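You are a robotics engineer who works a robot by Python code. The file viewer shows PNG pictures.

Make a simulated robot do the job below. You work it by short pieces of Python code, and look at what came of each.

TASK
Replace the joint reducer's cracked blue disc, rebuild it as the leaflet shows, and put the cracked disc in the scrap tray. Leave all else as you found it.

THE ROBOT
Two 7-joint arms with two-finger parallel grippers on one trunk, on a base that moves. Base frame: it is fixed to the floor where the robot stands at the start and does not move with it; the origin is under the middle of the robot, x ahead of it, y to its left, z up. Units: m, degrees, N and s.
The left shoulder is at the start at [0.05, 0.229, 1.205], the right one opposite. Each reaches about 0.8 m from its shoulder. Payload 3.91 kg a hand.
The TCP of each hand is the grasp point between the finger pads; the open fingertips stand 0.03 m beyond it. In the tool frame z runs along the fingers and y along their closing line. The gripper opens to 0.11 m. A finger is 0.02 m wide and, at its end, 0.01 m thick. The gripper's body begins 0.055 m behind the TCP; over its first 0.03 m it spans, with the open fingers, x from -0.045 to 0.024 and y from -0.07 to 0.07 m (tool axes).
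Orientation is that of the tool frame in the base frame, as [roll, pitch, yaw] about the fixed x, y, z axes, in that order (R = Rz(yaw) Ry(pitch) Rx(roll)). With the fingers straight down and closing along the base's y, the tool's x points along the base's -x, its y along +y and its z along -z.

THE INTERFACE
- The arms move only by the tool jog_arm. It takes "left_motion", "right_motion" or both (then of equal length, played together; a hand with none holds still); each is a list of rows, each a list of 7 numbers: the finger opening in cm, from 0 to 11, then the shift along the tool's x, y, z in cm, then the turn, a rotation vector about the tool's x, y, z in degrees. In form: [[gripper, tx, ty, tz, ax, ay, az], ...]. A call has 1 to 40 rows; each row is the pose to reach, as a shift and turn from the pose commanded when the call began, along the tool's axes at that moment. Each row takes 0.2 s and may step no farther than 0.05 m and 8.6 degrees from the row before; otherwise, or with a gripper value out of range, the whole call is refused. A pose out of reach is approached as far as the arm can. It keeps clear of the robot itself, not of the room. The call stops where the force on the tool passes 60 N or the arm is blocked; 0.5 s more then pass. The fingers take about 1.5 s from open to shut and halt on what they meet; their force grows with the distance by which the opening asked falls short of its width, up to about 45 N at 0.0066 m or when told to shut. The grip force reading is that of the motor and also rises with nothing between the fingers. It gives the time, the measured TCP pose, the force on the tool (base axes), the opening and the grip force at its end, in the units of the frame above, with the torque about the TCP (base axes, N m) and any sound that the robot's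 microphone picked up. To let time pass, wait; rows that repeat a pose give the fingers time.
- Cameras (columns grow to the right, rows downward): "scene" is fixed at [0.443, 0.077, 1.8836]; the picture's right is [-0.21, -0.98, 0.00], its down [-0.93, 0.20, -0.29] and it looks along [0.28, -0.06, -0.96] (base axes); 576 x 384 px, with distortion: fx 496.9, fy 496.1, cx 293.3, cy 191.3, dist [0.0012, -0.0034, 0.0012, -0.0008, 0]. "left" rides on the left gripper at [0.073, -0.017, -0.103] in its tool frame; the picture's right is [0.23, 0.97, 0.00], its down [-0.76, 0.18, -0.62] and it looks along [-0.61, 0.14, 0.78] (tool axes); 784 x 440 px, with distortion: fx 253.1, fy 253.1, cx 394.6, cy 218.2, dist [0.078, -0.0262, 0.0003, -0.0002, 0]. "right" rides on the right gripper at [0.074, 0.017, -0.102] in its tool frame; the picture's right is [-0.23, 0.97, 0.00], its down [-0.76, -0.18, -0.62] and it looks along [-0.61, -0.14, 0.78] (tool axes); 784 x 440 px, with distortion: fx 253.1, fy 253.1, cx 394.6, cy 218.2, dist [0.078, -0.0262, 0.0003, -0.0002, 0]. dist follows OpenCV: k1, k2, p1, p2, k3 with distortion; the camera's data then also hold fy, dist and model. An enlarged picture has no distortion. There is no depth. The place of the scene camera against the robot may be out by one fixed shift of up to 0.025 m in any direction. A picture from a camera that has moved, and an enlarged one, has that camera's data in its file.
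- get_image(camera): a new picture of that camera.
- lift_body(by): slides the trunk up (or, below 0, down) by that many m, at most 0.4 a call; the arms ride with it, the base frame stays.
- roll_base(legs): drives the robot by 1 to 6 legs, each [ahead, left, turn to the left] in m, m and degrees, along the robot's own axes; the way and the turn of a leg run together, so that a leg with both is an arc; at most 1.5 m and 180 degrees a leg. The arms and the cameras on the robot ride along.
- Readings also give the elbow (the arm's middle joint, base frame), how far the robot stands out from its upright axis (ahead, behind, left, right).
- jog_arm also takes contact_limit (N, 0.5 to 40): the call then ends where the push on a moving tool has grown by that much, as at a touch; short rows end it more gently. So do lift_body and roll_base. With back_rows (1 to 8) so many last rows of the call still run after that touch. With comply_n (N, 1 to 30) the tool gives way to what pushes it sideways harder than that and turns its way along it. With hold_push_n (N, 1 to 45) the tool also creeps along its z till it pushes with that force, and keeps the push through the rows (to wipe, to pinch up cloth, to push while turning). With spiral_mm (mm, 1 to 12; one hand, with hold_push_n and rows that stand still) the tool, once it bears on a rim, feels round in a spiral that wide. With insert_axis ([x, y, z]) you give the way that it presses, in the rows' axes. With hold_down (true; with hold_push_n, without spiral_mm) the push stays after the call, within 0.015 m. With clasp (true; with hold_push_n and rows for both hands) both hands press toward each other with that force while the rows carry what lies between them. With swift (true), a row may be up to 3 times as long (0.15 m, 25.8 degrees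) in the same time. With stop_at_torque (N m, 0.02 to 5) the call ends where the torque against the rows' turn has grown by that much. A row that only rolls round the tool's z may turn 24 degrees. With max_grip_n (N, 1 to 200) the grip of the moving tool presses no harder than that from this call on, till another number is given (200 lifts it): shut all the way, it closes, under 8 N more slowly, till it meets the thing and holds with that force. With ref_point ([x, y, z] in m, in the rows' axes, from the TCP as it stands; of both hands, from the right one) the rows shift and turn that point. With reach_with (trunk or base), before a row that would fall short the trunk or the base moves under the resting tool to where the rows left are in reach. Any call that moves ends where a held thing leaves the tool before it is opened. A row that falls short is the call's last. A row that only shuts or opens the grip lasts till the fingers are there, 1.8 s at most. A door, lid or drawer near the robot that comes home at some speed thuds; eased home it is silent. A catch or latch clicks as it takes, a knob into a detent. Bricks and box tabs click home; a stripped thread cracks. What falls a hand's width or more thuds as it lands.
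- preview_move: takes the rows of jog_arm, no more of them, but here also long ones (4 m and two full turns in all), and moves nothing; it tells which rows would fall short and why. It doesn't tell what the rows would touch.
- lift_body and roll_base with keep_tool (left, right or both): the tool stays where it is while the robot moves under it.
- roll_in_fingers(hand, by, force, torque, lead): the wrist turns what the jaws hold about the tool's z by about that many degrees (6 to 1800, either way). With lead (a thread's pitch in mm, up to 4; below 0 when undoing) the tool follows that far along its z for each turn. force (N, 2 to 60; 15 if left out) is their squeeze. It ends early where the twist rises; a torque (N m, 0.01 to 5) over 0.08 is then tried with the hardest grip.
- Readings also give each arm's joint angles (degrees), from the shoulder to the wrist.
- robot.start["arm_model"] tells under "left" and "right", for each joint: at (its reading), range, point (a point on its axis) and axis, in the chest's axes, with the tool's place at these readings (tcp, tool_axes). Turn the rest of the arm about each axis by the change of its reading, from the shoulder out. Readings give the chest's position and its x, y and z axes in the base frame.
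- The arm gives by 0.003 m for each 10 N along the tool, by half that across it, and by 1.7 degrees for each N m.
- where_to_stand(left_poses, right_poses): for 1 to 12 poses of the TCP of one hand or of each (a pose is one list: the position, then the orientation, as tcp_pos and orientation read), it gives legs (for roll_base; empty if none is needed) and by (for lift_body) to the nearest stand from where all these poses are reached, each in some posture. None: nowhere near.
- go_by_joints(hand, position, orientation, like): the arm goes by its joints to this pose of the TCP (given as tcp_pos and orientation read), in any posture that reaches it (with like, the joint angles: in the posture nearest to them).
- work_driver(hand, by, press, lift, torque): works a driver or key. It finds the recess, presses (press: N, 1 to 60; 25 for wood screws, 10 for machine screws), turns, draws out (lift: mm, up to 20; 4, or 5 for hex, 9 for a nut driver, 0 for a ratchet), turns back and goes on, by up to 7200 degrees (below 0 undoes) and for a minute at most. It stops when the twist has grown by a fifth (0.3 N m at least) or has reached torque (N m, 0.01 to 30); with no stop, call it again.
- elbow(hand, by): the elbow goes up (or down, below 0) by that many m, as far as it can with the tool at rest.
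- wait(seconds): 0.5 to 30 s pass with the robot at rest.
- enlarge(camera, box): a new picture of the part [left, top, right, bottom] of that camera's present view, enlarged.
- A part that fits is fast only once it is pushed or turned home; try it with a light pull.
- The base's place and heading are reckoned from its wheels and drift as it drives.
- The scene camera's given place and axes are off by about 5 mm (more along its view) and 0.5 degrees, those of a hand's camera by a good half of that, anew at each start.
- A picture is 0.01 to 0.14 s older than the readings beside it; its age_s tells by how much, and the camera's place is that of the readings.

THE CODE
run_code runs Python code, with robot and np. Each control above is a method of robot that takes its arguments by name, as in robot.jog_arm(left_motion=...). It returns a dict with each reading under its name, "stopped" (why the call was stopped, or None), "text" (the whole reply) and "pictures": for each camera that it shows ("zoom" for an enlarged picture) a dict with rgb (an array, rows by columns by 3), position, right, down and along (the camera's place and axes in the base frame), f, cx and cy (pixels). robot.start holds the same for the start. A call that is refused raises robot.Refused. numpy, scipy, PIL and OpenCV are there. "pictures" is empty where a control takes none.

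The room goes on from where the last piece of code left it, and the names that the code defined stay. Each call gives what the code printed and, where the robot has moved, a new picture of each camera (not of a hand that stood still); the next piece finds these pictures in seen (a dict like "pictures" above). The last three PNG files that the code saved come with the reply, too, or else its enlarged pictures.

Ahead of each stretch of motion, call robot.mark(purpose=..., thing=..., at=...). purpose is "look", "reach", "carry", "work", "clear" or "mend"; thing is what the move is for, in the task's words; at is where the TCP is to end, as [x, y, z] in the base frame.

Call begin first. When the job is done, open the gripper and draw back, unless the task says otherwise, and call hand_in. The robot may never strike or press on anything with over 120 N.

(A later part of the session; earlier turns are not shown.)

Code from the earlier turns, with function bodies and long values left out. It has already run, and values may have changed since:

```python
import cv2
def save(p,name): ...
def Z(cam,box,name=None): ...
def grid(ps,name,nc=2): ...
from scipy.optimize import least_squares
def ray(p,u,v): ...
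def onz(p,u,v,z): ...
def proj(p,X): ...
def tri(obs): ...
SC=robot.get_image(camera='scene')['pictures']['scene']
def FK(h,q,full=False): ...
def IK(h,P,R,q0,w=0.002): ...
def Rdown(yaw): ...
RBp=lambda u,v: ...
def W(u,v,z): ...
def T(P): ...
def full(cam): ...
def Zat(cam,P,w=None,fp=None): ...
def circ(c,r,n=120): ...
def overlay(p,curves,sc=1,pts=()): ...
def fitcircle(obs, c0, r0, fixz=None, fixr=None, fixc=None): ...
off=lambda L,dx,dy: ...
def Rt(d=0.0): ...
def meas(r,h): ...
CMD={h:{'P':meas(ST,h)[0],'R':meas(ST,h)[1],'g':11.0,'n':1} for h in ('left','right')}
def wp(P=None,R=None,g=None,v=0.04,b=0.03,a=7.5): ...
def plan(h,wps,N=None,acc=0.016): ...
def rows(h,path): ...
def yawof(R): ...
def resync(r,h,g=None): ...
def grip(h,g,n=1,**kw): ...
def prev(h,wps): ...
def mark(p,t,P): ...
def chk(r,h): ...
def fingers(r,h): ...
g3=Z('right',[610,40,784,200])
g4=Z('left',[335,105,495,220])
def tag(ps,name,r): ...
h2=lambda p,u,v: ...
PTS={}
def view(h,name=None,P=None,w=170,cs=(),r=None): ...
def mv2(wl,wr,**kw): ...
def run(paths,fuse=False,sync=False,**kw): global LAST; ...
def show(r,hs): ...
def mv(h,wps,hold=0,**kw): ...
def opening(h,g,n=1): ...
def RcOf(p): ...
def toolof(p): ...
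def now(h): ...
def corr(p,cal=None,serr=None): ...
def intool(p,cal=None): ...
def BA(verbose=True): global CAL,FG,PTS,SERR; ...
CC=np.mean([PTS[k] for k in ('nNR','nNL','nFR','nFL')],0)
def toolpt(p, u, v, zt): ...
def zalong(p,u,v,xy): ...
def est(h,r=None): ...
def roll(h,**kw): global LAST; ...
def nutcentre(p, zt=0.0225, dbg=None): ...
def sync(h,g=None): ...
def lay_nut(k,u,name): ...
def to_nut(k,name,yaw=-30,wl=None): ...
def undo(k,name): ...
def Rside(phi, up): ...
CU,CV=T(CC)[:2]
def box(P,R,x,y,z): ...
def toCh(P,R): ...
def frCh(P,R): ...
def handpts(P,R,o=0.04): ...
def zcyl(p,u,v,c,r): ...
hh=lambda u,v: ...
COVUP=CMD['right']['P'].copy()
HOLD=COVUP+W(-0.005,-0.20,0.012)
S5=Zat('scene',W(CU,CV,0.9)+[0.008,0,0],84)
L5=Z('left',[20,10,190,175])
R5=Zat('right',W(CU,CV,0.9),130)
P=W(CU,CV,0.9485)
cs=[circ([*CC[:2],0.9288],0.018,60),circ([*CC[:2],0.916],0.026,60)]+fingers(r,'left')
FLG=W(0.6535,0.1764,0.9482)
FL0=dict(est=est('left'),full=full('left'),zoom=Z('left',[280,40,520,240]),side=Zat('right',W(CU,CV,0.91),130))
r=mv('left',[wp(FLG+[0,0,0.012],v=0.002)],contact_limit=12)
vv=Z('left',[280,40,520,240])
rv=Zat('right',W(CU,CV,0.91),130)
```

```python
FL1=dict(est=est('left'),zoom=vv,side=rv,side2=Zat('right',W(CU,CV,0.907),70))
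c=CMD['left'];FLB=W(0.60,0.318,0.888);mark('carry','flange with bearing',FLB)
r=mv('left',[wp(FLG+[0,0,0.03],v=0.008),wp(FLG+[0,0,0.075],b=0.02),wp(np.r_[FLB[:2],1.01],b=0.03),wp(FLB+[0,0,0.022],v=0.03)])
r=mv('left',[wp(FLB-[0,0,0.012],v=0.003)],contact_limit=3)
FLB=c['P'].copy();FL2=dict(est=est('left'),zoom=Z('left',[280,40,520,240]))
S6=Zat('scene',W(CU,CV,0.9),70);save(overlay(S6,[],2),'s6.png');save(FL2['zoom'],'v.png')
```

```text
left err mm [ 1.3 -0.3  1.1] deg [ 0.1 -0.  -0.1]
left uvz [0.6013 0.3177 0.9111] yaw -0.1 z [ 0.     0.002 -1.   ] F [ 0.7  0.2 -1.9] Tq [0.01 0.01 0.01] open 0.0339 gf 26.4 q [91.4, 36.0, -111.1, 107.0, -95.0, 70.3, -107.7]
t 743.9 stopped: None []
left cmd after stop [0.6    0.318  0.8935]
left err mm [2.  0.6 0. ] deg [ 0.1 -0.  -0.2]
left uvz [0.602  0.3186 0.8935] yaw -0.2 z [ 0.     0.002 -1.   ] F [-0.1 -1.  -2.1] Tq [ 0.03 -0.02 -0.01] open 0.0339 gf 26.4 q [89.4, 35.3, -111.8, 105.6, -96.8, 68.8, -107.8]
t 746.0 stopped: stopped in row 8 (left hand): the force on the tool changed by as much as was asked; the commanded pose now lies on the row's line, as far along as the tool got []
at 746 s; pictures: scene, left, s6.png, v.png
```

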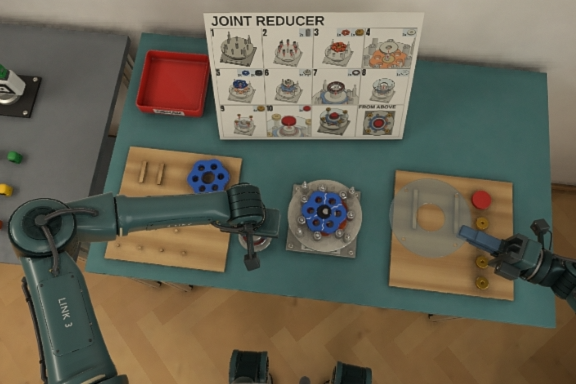

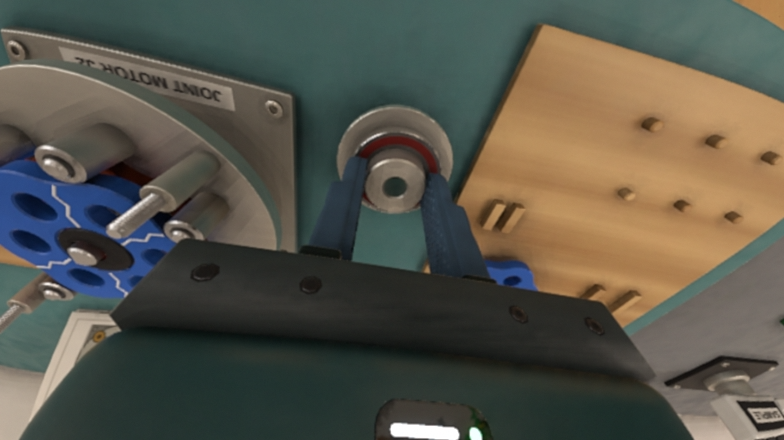

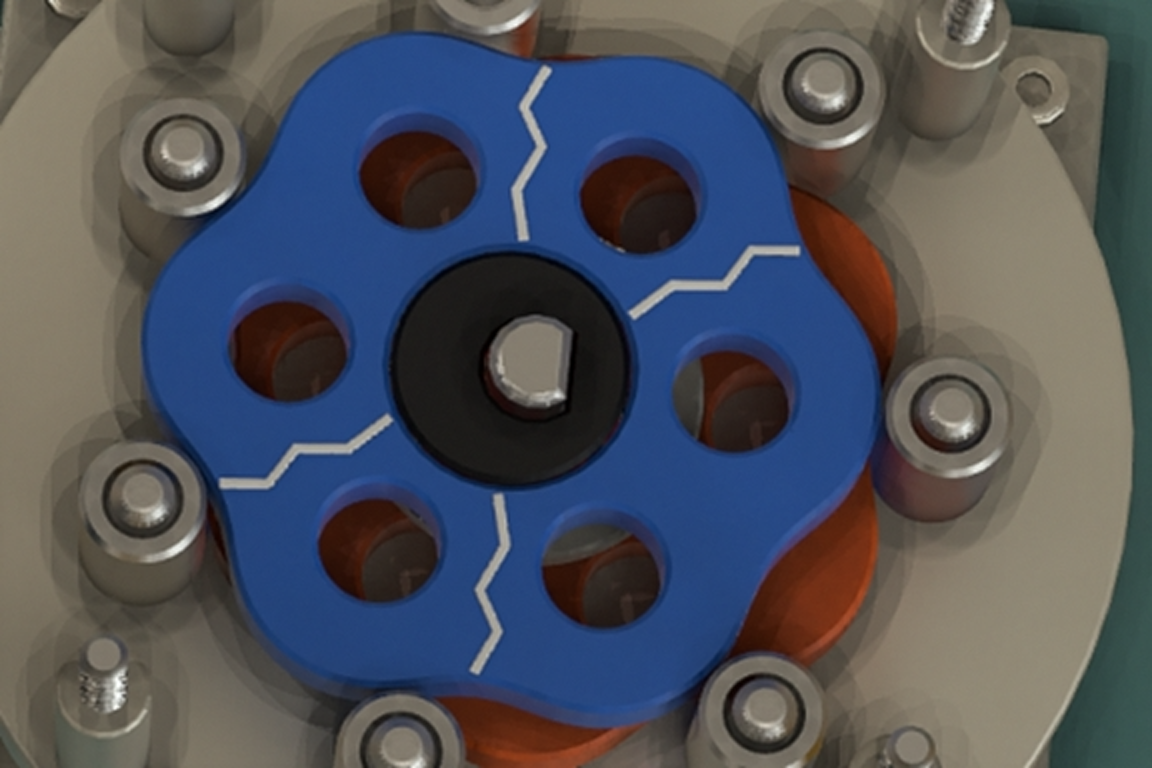

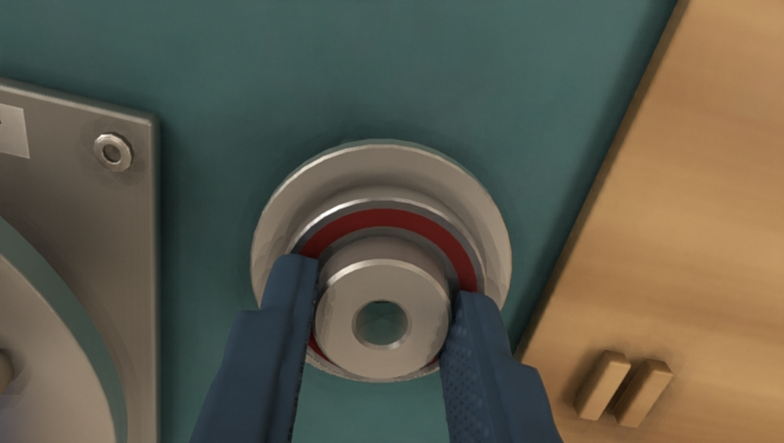

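```python
q=corr(S6);H=np.array([T(onz(q,*hh(*uv),0.8995)) for uv in [(420,172),(640,195),(736,393),(605,569),(379,542),(289,344)]])
dc=H.mean(0);print('disc centre',dc,T(onz(q,*hh(511,367),0.8995)),'shaft',T(onz(q,*hh(534,360),0.905)))
ang=np.degrees(np.arctan2(H[:,1]-dc[1],H[:,0]-dc[0]));print(ang,np.hypot(*(H-dc)[:,:2].T),(ang%60).mean())
print('hole dia',np.linalg.norm(onz(q,*hh(355,172),.8995)-onz(q,*hh(485,172),.8995)),'centre dia',np.linalg.norm(onz(q,*hh(387,367),.8995)-onz(q,*hh(636,367),.8995)),'roller',np.linalg.norm(onz(q,*hh(887,415),.902)-onz(q,*hh(1010,415),.902)))
def bluemask(p):
    im=p['rgb'].astype(int);return ((im[...,2]>1.35*im[...,1])&(im[...,2]>1.8*im[...,0])&(im[...,2]>60)).astype(np.uint8)
m=bluemask(S6);cnt=max(cv2.findContours(m,cv2.RETR_EXTERNAL,cv2.CHAIN_APPROX_NONE)[0],key=len)[:,0]
O=np.array([T(onz(q,a_,b_,0.8995)) for a_,b_ in cnt])[:,:2]-dc[:2];th_=np.arctan2(O[:,1],O[:,0]);rr=np.hypot(*O.T)
mk=np.abs(th_)<np.radians(100);A=np.stack([th_*0+1]+[f_(k*th_) for k in (6,12) for f_ in (np.cos,np.sin)],1);co=np.linalg.lstsq(A[mk],rr[mk],rcond=None)[0];print(co,np.std(A[mk]@co-rr[mk]))
ROL=[]
for uv in [(182,152),(821,84),(949,410),(762,711),(402,748),(140,493)]:
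    X=T(onz(q,*hh(*uv),0.905));ROL.append(X);print(X,np.degrees(np.arctan2(X[1]-CV,X[0]-CU)).round(1),np.hypot(X[1]-CV,X[0]-CU).round(4))
print([T(PTS['p%d'%i]).round(4) for i in range(1,8)])
```

```text
disc centre [0.6534 0.1791 0.8995] [0.6536 0.1792 0.8995] shaft [0.6534 0.1766 0.905 ]
[  29.9511  -29.845   -90.0398 -150.0434  149.407    90.0031] [0.0279 0.028  0.0282 0.0281 0.0279 0.028 ] 29.905508512832654
hole dia 0.01638305766474017 centre dia 0.031149704571240906 roller 0.015310483847174702
[ 0.0435 -0.003   0.0001 -0.0003 -0.    ] 0.00016674347325798094
[0.6752 0.223  0.905 ] 65.5 0.0515
[0.6931 0.1442 0.905 ] -39.2 0.0506
[0.6528 0.1248 0.905 ] -91.2 0.0514
[0.6122 0.1445 0.905 ] -142.8 0.0523
[0.6026 0.188  0.905 ] 167.0 0.0526
[0.6309 0.2235 0.905 ] 115.8 0.0526
[array([0.6031, 0.1874, 0.9017]), array([0.6535, 0.1238, 0.9024]), array([0.6315, 0.2229, 0.9021]), array([0.6939, 0.1433, 0.9028]), array([0.7046, 0.1871, 0.9017]), array([0.6766, 0.2232, 0.902 ]), array([0.6128, 0.1438, 0.9025])]
at 746 s; pictures: none, as the robot has not moved
```

```python
c=CMD['left'];mark('clear','flange',FLB+[0,0,0.06])
r=run({'left':[(FLB-[0,0,0.0006],Rt(),0),(FLB-[0,0,0.0006],Rt(),5.2)]})
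FL3=dict(est=est('left'),zoom=Z('left',[280,40,520,240]))
DG=W(0.6536,0.1656,0.9195);mark('reach','cracked blue disc',DG)
r=mv('left',[wp(FLB+[0,0,0.045],g=5.2),wp(W(0.612,0.29,0.995),Rt(25),g=9.6,b=0.04,a=8.2),wp(DG+[0,0,0.075],Rt(90),b=0.03,a=8.2),wp(DG+[0,0,0.024],v=0.015)],hold=2)
print(T(est('left')[0]))
def discoutline(cen,z,ph=0.0,n=200):
    t=np.linspace(0,2*np.pi,n);r_=0.0435-0.003*np.cos(6*(t-np.radians(ph)))-0.0003*np.cos(12*(t-np.radians(ph)))
    return np.array([W(cen[0]+a_*np.cos(b_),cen[1]+a_*np.sin(b_),z) for a_,b_ in zip(r_,t)])
cs=[discoutline((0.6536,0.1792),0.8995)]+[np.vstack([circ(W(CU+0.052*np.cos(a_),CV+0.052*np.sin(a_),0.902),0.0075,30) for a_ in np.radians(270+360/7*np.arange(7))])]
vv=Z('left',[250,40,550,250]);vv['cam']='left';save(overlay(corr(vv),cs,2),'o1.png')
rv=Zat('right',W(CU,CV,0.91),130);save(rv,'v.png')
```

```text
left err mm [ 1.2  0.7 -1.3] deg [ 0.1 -0.  -0.1]
left uvz [0.6012 0.3187 0.8916] yaw -0.1 z [ 0.     0.002 -1.   ] F [ 1.3 -0.3 -0.1] Tq [ 0.01  0.01 -0.02] open 0.0522 gf 0.0 q [89.2, 35.2, -111.9, 105.4, -96.9, 68.7, -107.8]
t 746.6 stopped: None []
left err mm [0.2 1.7 1. ] deg [-0.2  0.1 -0.2]
left uvz [0.6538 0.1673 0.9445] yaw 89.8 z [-0.002 -0.003 -1.   ] F [0.3 0.2 1. ] Tq [-0.03  0.01 -0.03] open 0.0962 gf 0.0 q [92.4, 7.6, -106.1, 79.1, -84.4, 74.9, -19.1]
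t 750.7 stopped: None []
[0.6537 0.1671 0.9442]
at 751 s; pictures: scene, left, o1.png, v.png
```

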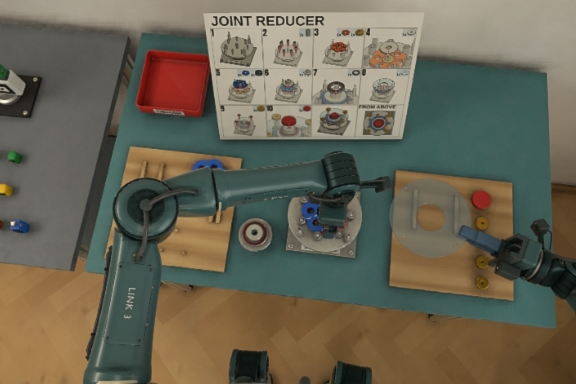

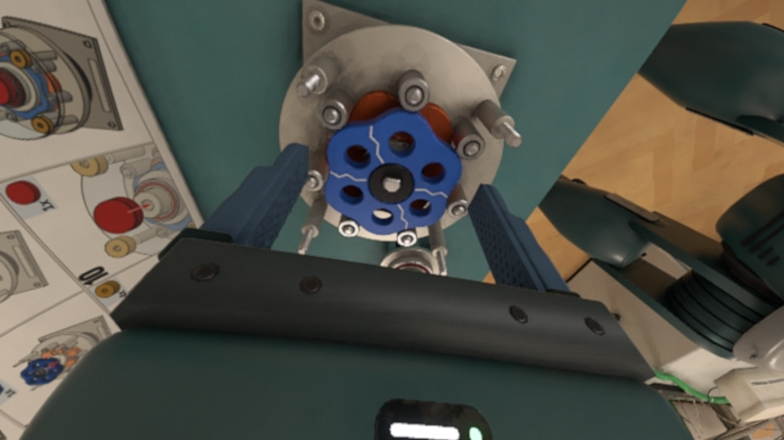

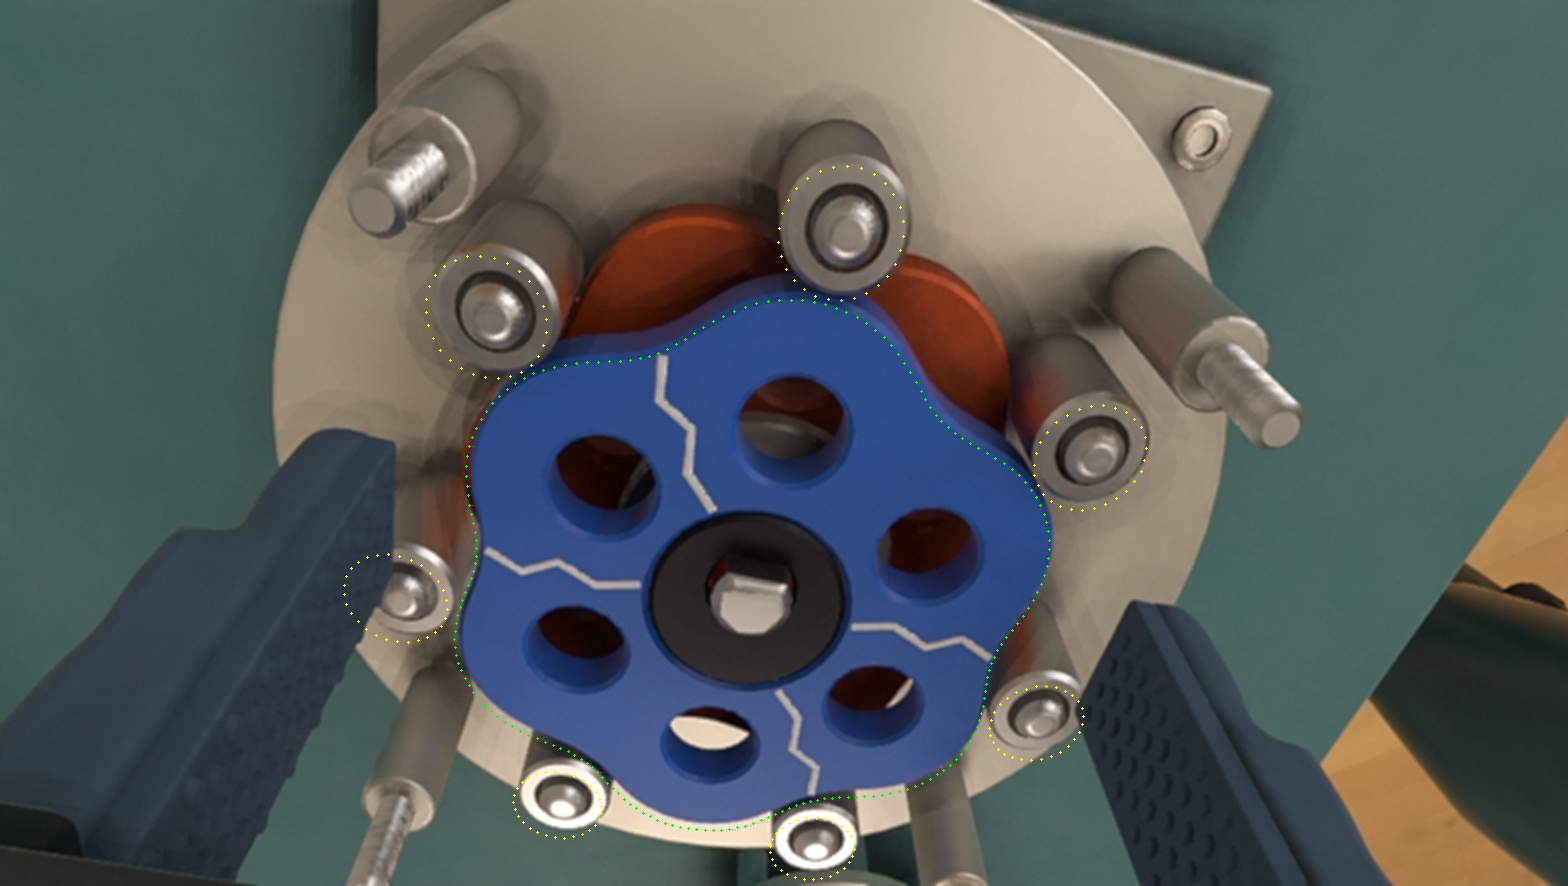

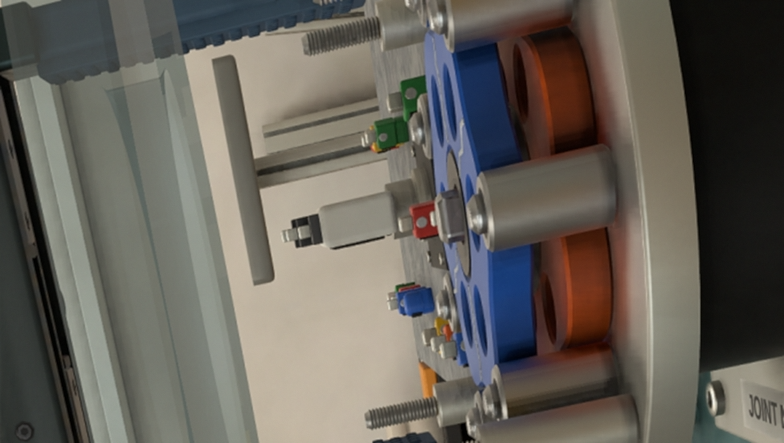

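```python
D0=vv
c['P']=est('left')[0];DG=W(0.6536,0.1652,0.9200);mark('reach','cracked blue disc',DG)
r=mv('left',[wp(DG+[0,0,0.016]),wp(DG,v=0.004)],contact_limit=3)
assert not r['stopped']
r=run({'left':opening('left',0)},max_grip_n=25)
def LZ(box=[250,60,550,260]):
    p=Z('left',box);p['cam']='left';return p
D1=LZ();D1['est']=est('left');print(T(D1['est'][0]));save(overlay(corr(D1),cs,2),'o1.png')
```

```text
left err mm [ 1.4 -1.6 -1. ] deg [-0.3  0.1 -0.2]
left uvz [0.655  0.1636 0.919 ] yaw 89.8 z [-0.002 -0.005 -1.   ] F [-0.1  0.2 -0.2] Tq [0.02 0.03 0.03] open 0.0962 gf 0.1 q [90.6, 6.1, -108.6, 77.1, -85.0, 71.9, -19.4]
t 752.4 stopped: None []
left err mm [ 1.6 -1.6 -1.2] deg [-0.3  0.2 -0.2]
left uvz [0.6552 0.1636 0.9188] yaw 89.8 z [-0.004 -0.005 -1.   ] F [-0.4 -0.   0.2] Tq [ 0.04  0.06 -0.03] open 0.0844 gf 21.5 q [90.5, 6.1, -108.6, 77.0, -85.0, 72.0, -19.5]
t 753.5 stopped: None []
[0.6546 0.1637 0.9187]
at 753 s; pictures: scene, left, o1.png
```

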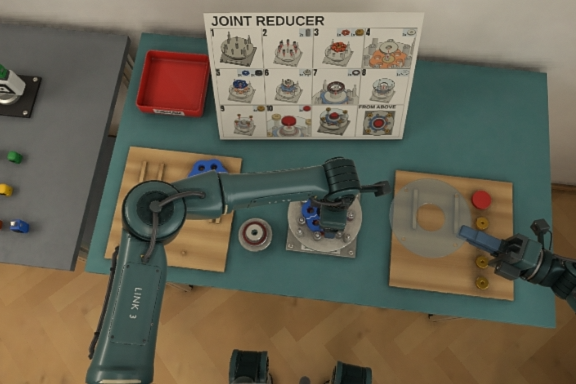

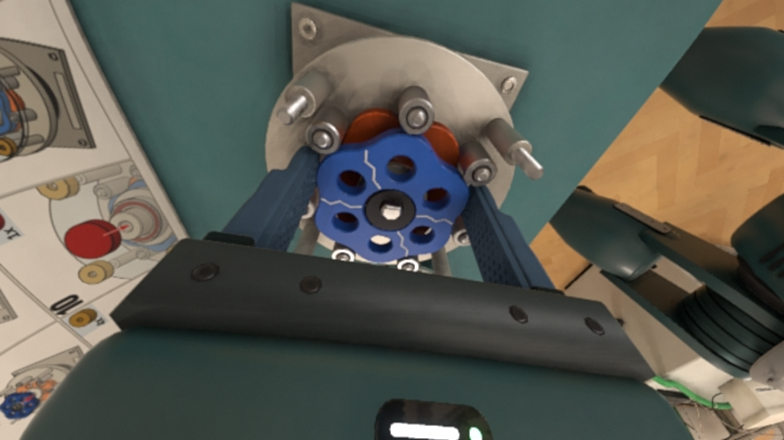

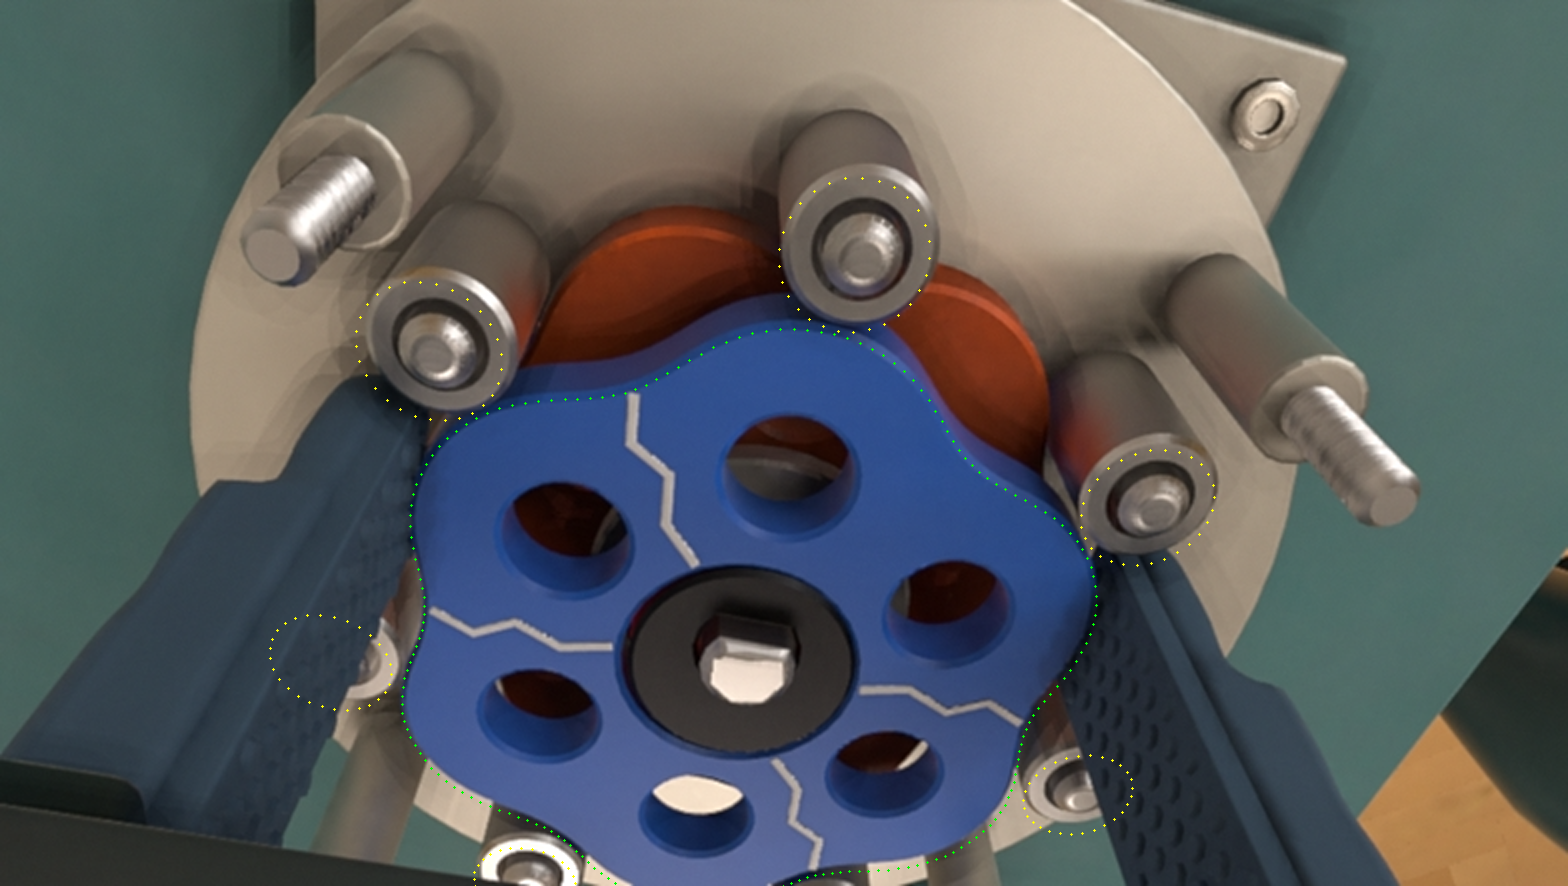

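```python
DBOX=[265,70,525,285];D1=LZ(DBOX);D1['est']=est('left');D1['cmd']=c['P'].copy()
mark('work','cracked blue disc',DG+[0,0,0.018])
r=mv('left',[wp(DG+[0,0,0.018],v=0.002)],contact_limit=6)
D2=LZ(DBOX);rv=Zat('right',W(CU,CV,0.91),110);grid([D1,D2,rv],'v.png')
```

```text
left err mm [ 1.5 -0.1 -1.3] deg [-0.3  0.2 -0.2]
left uvz [0.6551 0.1651 0.9367] yaw 89.8 z [-0.004 -0.005 -1.   ] F [-0.5 -0.5 -1.4] Tq [ 0.   -0.01 -0.01] open 0.0843 gf 26.9 q [92.3, 6.9, -107.5, 78.3, -84.0, 73.5, -19.4]
t 755.7 stopped: None []
at 756 s; pictures: scene, left, v.png
```

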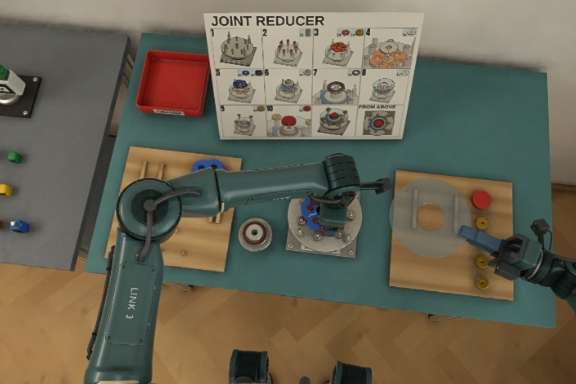

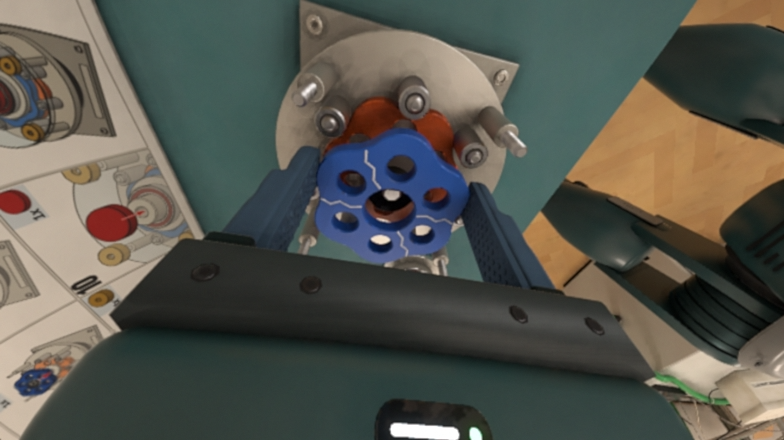

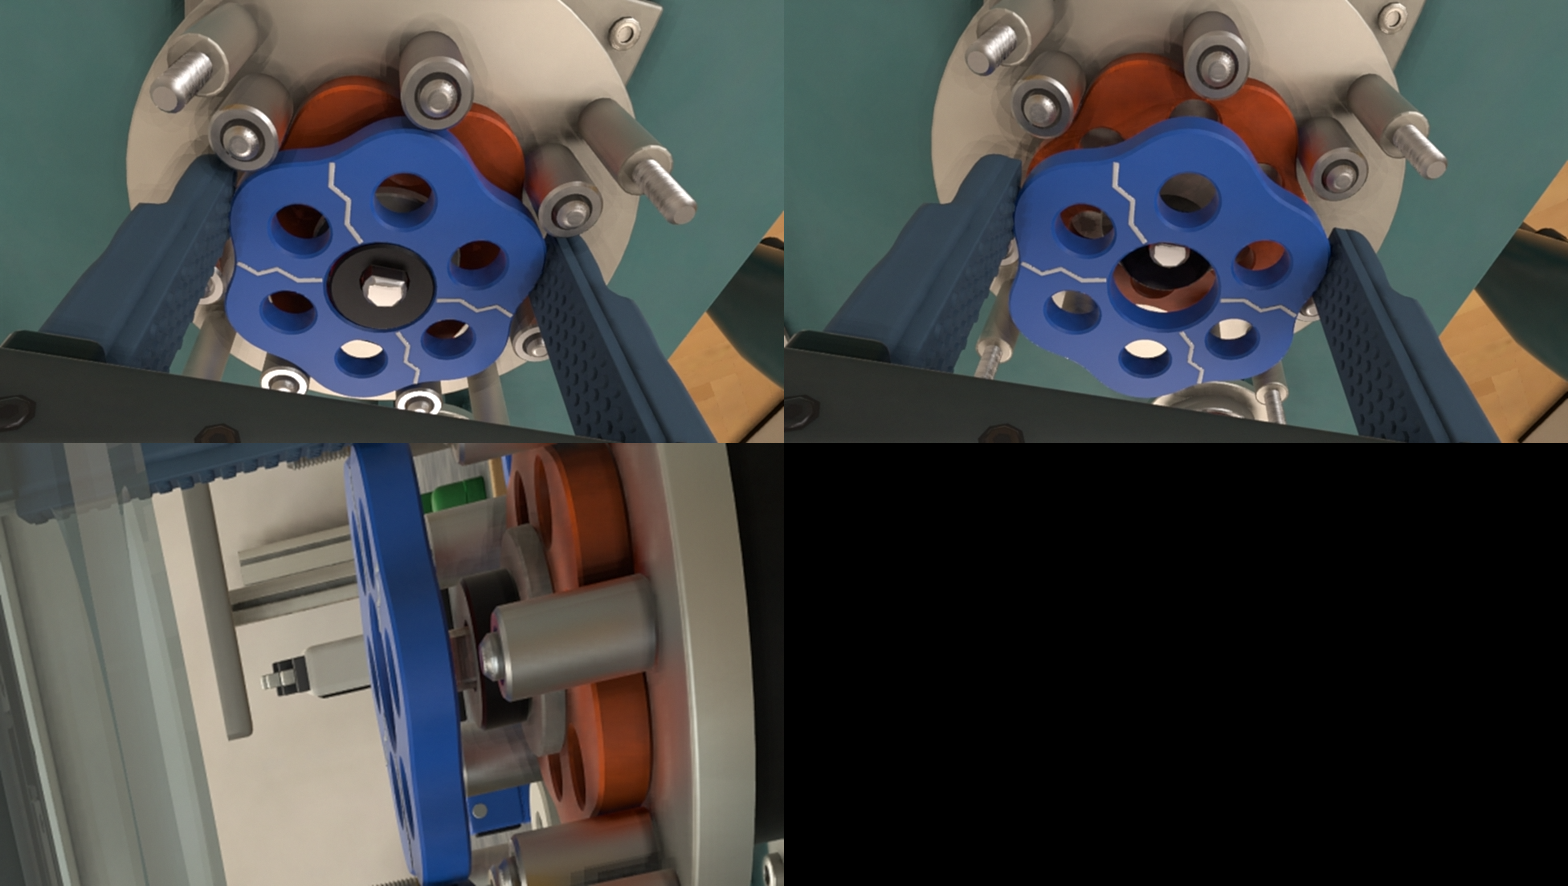

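```python
D2['est']=est('left');D2['cmd']=c['P'].copy();D2['side']=rv
SBd=Z('scene',[130,150,240,205]);SBd['cam']='scene';save(overlay(SBd,[],2),'o1.png')
hs=[(1068,705),(1143,706),(1176,764),(1138,813),(1069,813),(1033,761)];hs3=[(360,617),(466,575),(498,630),(427,715),(331,748),(296,703)]
Hn=[]
for a_,b_ in zip(hs,hs3):
    X,e=tri([(corr(g4),a_[0]-784,a_[1]-443),(corr(g3),b_[0],b_[1]-443)]);Hn.append(T(X));print(T(X),e[0])
Hn=np.array(Hn);nc=Hn.mean(0);ang=np.degrees(np.arctan2(Hn[:,1]-nc[1],Hn[:,0]-nc[0]));print(nc,ang,(ang%60).mean(),np.hypot(*(Hn-nc)[:,:2].T))
```

```text
[0.695  0.4213 0.8464] 0.0006203806167849517
[0.6894 0.449  0.8454] 0.0005264459915476364
[0.7111 0.4682 0.8451] 0.00033412151102268846
[0.7379 0.4597 0.845 ] 0.0008171770848600921
[0.7442 0.4323 0.8449] 0.0005896065510530609
[0.7226 0.4132 0.8453] 0.00037201976021777335
[0.7167 0.4406 0.8453] [-138.2904  162.9865  101.4511   42.0095  -16.8765  -77.8708] 42.23489120814488 [0.029  0.0286 0.0282 0.0285 0.0287 0.028 ]
at 756 s; pictures: o1.png
```

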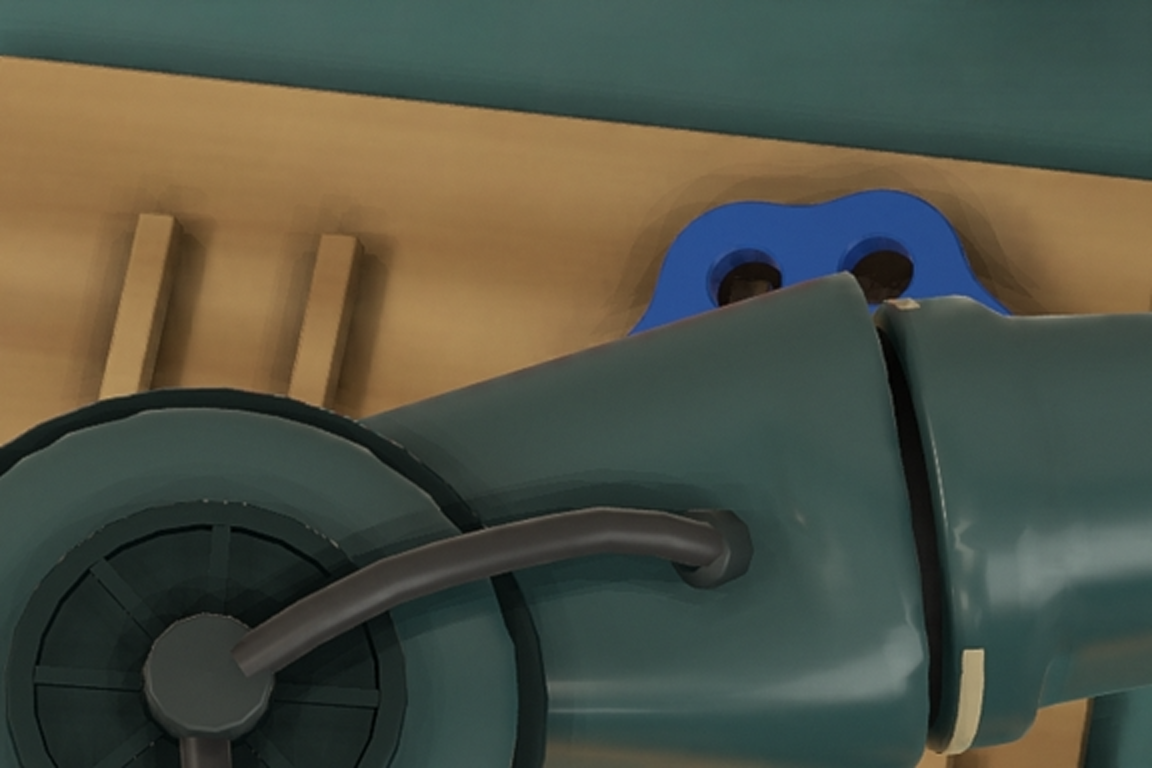

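```python
SC['cam']='scene'
for uv in [(157,215),(340,237)]: print(T(onz(corr(SBd),*hh(*uv),0.836)))
for uv in [(142,181.5),(160,183.5),(212,210.5),(218.5,211),(210.5,222),(217,222.5),(175,82),(147,51),(209,55),(137,106),(202,110)]: print(uv,T(onz(corr(SC),*uv,0.836)))
print(T(onz(corr(g4),1055-784,559-443,0.836)),T(onz(corr(g4),1100-784,569-443,0.836)))
OFFD=np.array([0.6536,0.1792])-T(D1['est'][0])[:2];print(OFFD)
```

```text
[0.7418 0.59   0.836 ]
[0.7413 0.5499 0.836 ]
(142, 181.5) [0.694 0.587 0.836]
(160, 183.5) [0.6938 0.5462 0.836 ]
(212, 210.5) [0.6453 0.4211 0.836 ]
(218.5, 211) [0.6458 0.4068 0.836 ]
(210.5, 222) [0.6194 0.4202 0.836 ]
(217, 222.5) [0.6199 0.4059 0.836 ]
(175, 82) [0.9476 0.5595 0.836 ]
(147, 51) [1.0234 0.6426 0.836 ]
(209, 55) [1.029  0.4912 0.836 ]
(137, 106) [0.8756 0.6364 0.836 ]
(202, 110) [0.8823 0.4835 0.836 ]
[0.6448 0.4056 0.836 ] [0.6446 0.4218 0.836 ]
[-0.001   0.0155]
at 756 s; pictures: none, as the robot has not moved
```

```python
OB=W(0.7185,0.5535,0.865);mark('carry','cracked blue disc',OB)
r=mv('left',[wp(np.r_[c['P'][:2],0.995],v=0.025,b=0.02),wp(np.r_[OB[:2],0.97],b=0.06),wp(OB+[0,0,0.013],v=0.03)])
r=mv('left',[wp(OB-[0,0,0.008],v=0.003)],contact_limit=3)
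OB=c['P'].copy();D3=LZ(DBOX);D3['est']=est('left');save(D3,'v.png')
```

```text
left err mm [ 0.  -1.7 -1.5] deg [-0.2  0.2 -0.2]
left uvz [0.7185 0.5518 0.8765] yaw 89.8 z [-0.004 -0.003 -1.   ] F [-0.1 -0.3 -0.4] Tq [-0.02  0.02  0.01] open 0.0843 gf 26.5 q [84.8, 48.2, -109.4, 69.1, -84.6, 67.1, -69.2]
t 759.6 stopped: None []
left cmd after stop [0.7185 0.5535 0.8656]
left err mm [ 1.9 -1.5  0. ] deg [-0.3  0.2 -0.2]
left uvz [0.7204 0.552  0.8656] yaw 89.8 z [-0.004 -0.005 -1.   ] F [ 0.2 -0.8 -0.1] Tq [-0.04 -0.01  0.02] open 0.0843 gf 25.7 q [83.4, 47.4, -109.2, 67.5, -84.5, 66.1, -69.9]
t 761.5 stopped: stopped in row 7 (left hand): the force on the tool changed by as much as was asked; the commanded pose now lies on the row's line, as far along as the tool got []
at 762 s; pictures: scene, left, v.png
```

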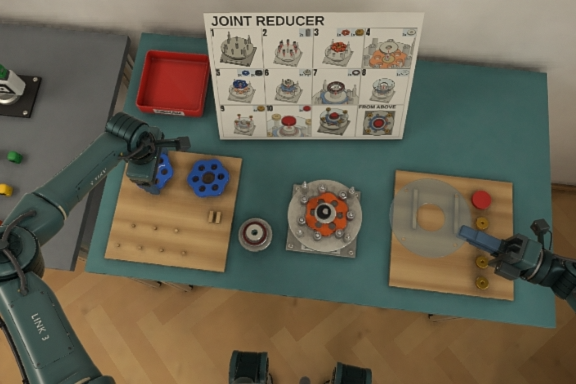

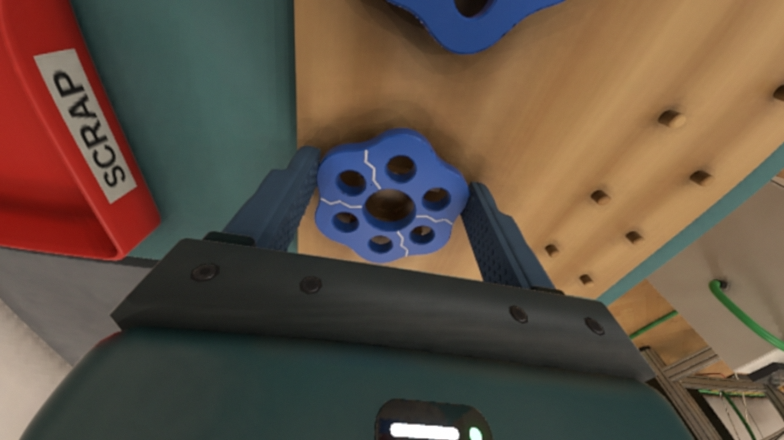

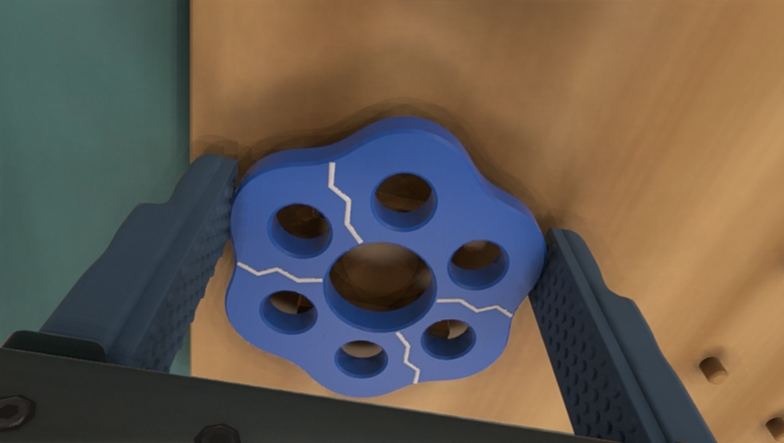

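```python
def rays(p,UV):
    x=(UV[:,0]-p['cx'])/p['f'];y=(UV[:,1]-p['cy'])/p['f'];return np.outer(x,p['right'])+np.outer(y,p['down'])+np.array(p['along'])
def fitdisc(p,x0,fixz=False,name=None,TK=0.0095):
    q=intool(p);im=cv2.GaussianBlur(p['rgb'],(3,3),0).astype(float);m=((im[...,2]>1.5*im[...,1])&(im[...,2]>1.7*im[...,0])&(im[...,2]>45)).astype(np.uint8)
    m=cv2.morphologyEx(m,cv2.MORPH_CLOSE,np.ones((3,3),np.uint8))
    UV=np.vstack([k[:,0] for k in cv2.findContours(m,cv2.RETR_LIST,cv2.CHAIN_APPROX_NONE)[0] if len(k)>60]).astype(float);Dd=rays(q,UV);o=q['position']
    def sd(x):
        outs=[];hol=[]
        for zt in (x[3]+0.0005,x[3]+TK-0.0005):
            X=o+Dd*((zt-o[2])/Dd[:,2])[:,None];d_=X[:,:2]-x[:2];t=np.arctan2(d_[:,1],d_[:,0])-x[2];rr=np.hypot(*d_.T)
            r0=0.0435+0.003*np.cos(6*t)-0.0003*np.cos(12*t);dr=-0.018*np.sin(6*t)+0.0036*np.sin(12*t);outs.append((rr-r0)/np.sqrt(1+(dr/r0)**2))
            tt=(t+np.pi/6)%(np.pi/3)-np.pi/6;hol.append((np.hypot(rr*np.cos(tt)-0.028,rr*np.sin(tt))-0.0075,rr-0.015))
        E=np.stack([np.minimum(*outs),np.maximum(hol[0][0],hol[1][0]),np.maximum(hol[0][1],hol[1][1])],1)
        return E[np.arange(len(E)),np.abs(E).argmin(1)]*1e3
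    x=np.array(x0,float)
    for fs in (2,0.7,0.25):
        F=(lambda y:sd(np.r_[y[:3],x0[3]])) if fixz else sd
        x=least_squares(F,x,loss='cauchy',f_scale=fs,x_scale=[1e-3,1e-3,.02,1e-3]).x
    if fixz: x[3]=x0[3]
    e=sd(x);print('disc in tool: x %.2f y %.2f mm ang %.2f z %.2f  inl %.2f'%(x[0]*1e3,x[1]*1e3,np.degrees(x[2]),x[3]*1e3,(np.abs(e)<0.35).mean()))
    if name:
        im=p['rgb'].copy()
        for (a_,b_),ee in zip(UV.astype(int),e): im[b_,a_]=(0,255,0) if abs(ee)<0.35 else (255,0,0)
        save({'rgb':im},name)
    return x
for p in (D1,D2,D3): xr=fitdisc(p,[-0.0155,0.001,0,0.0192],name='o1.png')
XREF=fitdisc(D2,[-0.0155,0.001,0,0.0192])
mark('clear','cracked blue disc',OB+[0,0,0.04]);r=run({'left':opening('left',9.8)})
YN=102.3;RN=Rt(YN);NG_=W(0.7167,0.4406,0.8655)-RN@np.array([XREF[0]+0.001,0,0]);mark('reach','new blue disc',NG_)
r=mv('left',[wp(OB+[0,0,0.05],b=0.025),wp(NG_+[0,0,0.055],RN,b=0.025),wp(NG_+[0,0,0.02],v=0.015)],hold=2)
N0=LZ(DBOX);N0['est']=est('left');x=fitdisc(N0,[-0.0145,0.0,0,0.039],name='o2.png');print(T(N0['est'][0]))
```

```text
disc in tool: x -16.08 y 0.08 mm ang -0.57 z 20.93  inl 0.27
disc in tool: x -15.79 y 0.09 mm ang -0.48 z 20.89  inl 0.32
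disc in tool: x -15.99 y 0.06 mm ang -0.44 z 20.94  inl 0.30
disc in tool: x -15.79 y 0.09 mm ang -0.48 z 20.89  inl 0.32
left err mm [ 1.9 -1.4 -0.1] deg [-0.3  0.2 -0.2]
left uvz [0.7204 0.5521 0.8655] yaw 89.8 z [-0.004 -0.005 -1.   ] F [ 0.2  1.3 -0.9] Tq [ 0.03  0.03 -0.01] open 0.0985 gf 0.1 q [83.4, 47.4, -109.2, 67.5, -84.5, 66.1, -69.9]
t 762.2 stopped: None []
left err mm [ 0.8 -0.7 -3. ] deg [ 0.12 -0.08 -0.4 ]
left uvz [0.7206 0.4255 0.8825] yaw 101.9 z [ 0.001  0.002 -1.   ] F [ 0.4 -0.1 -1.3] Tq [0.01 0.   0.02] open 0.0985 gf 0.1 q [85.6, 37.0, -109.0, 75.3, -88.0, 68.2, -38.8]
t 764.5 stopped: None []
disc in tool: x -16.13 y 0.45 mm ang -0.04 z 38.56  inl 0.46
[0.72   0.4258 0.8825]
at 765 s; pictures: scene, left, o1.png, o2.png
```

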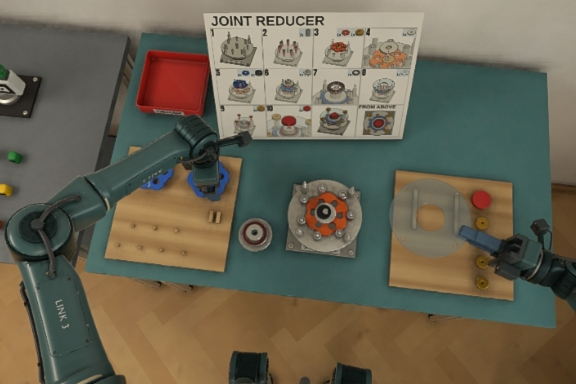

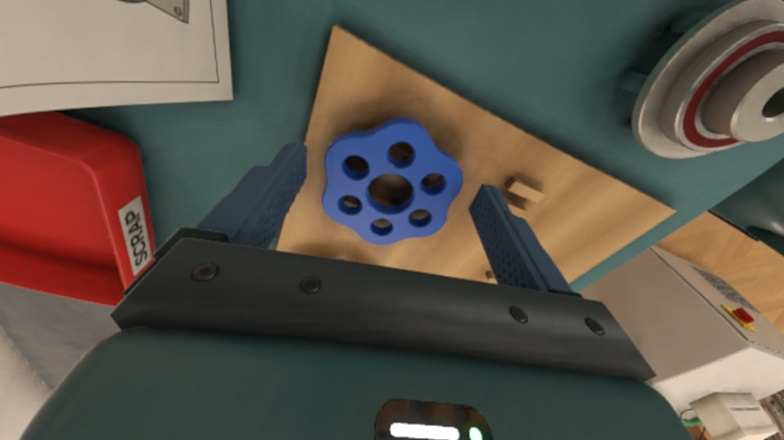

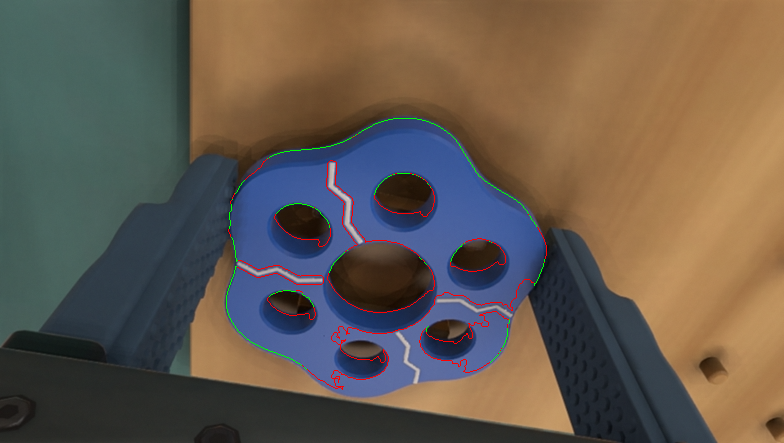

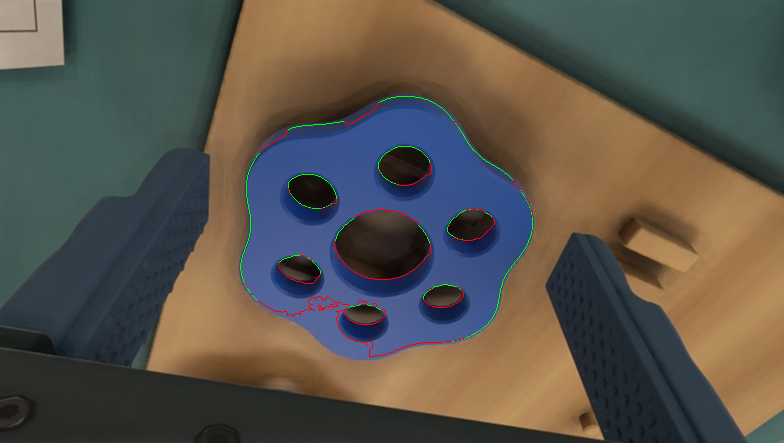

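```python
P=c['P']+c['R']@np.array([0,0.0004,0.0177]);mark('reach','new blue disc',P)
r=mv('left',[wp(P,v=0.004)],contact_limit=4)
r=run({'left':opening('left',0)},max_grip_n=25)
N1=LZ(DBOX);x=fitdisc(N1,[-0.0158,0.0,0,0.021]);save(N1,'v.png')
```

```text
left err mm [ 1.9 -0.3 -1.6] deg [ 0.02 -0.1  -0.5 ]
left uvz [0.7214 0.4258 0.8662] yaw 101.8 z [ 0.002  0.    -1.   ] F [-1.1 -0.2  0.2] Tq [-0.   -0.02 -0.03] open 0.0985 gf 0.0 q [83.8, 36.0, -109.1, 73.4, -88.5, 66.7, -39.5]
t 765.9 stopped: None []
left err mm [ 2.1 -0.4 -1.7] deg [ 0.12 -0.08 -0.5 ]
left uvz [0.7215 0.4257 0.8661] yaw 101.8 z [ 0.001  0.002 -1.   ] F [-0.1 -0.3  0.1] Tq [-0.01 -0.03 -0.03] open 0.0845 gf 21.2 q [83.8, 36.0, -109.1, 73.3, -88.4, 66.8, -39.5]
t 767.1 stopped: None []
disc in tool: x -16.93 y 0.20 mm ang -0.74 z 22.73  inl 0.42
at 767 s; pictures: scene, left, v.png
```

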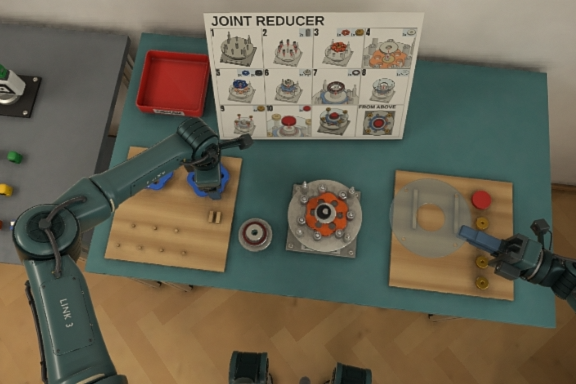

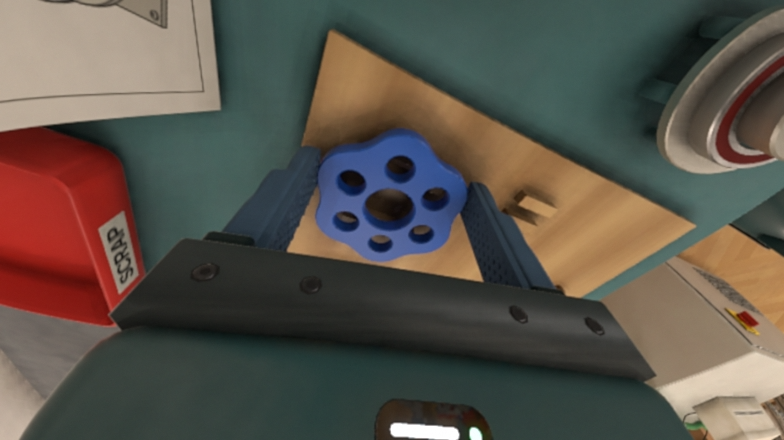

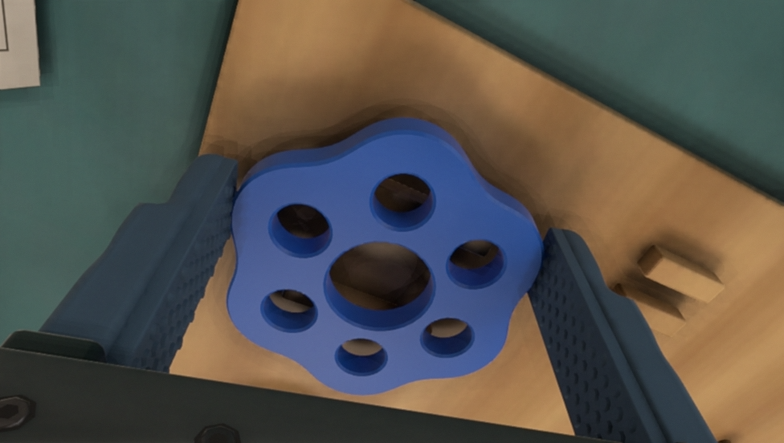

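```python
XN=x.copy();print(T(D2['est'][0]),T(D2['cmd']),T(est('left')[0]),T(D3['est'][0]))
HV=D2['cmd']+W(0,-0.001,0.0045);mark('carry','new blue disc',DG)
P0=c['P'].copy()
r=mv('left',[wp(P0+[0,0,0.02],v=0.012,b=0.008),wp(P0+W(-0.01,-0.04,0.125),b=0.05),wp(np.r_[HV[:2],0.995],Rt(90),b=0.025),wp(HV+[0,0,0.02],v=0.02),wp(HV,v=0.006)],hold=2)
N2=LZ(DBOX);N2['est']=est('left');x=fitdisc(N2,XN);print(T(N2['est'][0]))
save(overlay(D2,[],2),'o1.png');save(overlay(N2,[],2),'o2.png')
```

```text
[0.6545 0.1653 0.937 ] [0.6536 0.1652 0.938 ] [0.7212 0.4253 0.8668] [0.72   0.552  0.8652]
left err mm [ 0.6 -1.  -2.6] deg [-0.2  0.1  0.1]
left uvz [0.6542 0.1632 0.9399] yaw 90.1 z [-0.002 -0.003 -1.   ] F [-0.3 -0.  -0.2] Tq [ 0.   -0.01 -0.03] open 0.0845 gf 21.9 q [90.9, 7.0, -105.6, 78.2, -85.7, 74.8, -18.8]
t 771.0 stopped: None []
disc in tool: x -16.64 y 0.15 mm ang -0.62 z 22.61  inl 0.41
[0.6533 0.1631 0.9402]
at 771 s; pictures: scene, left, o1.png, o2.png
```

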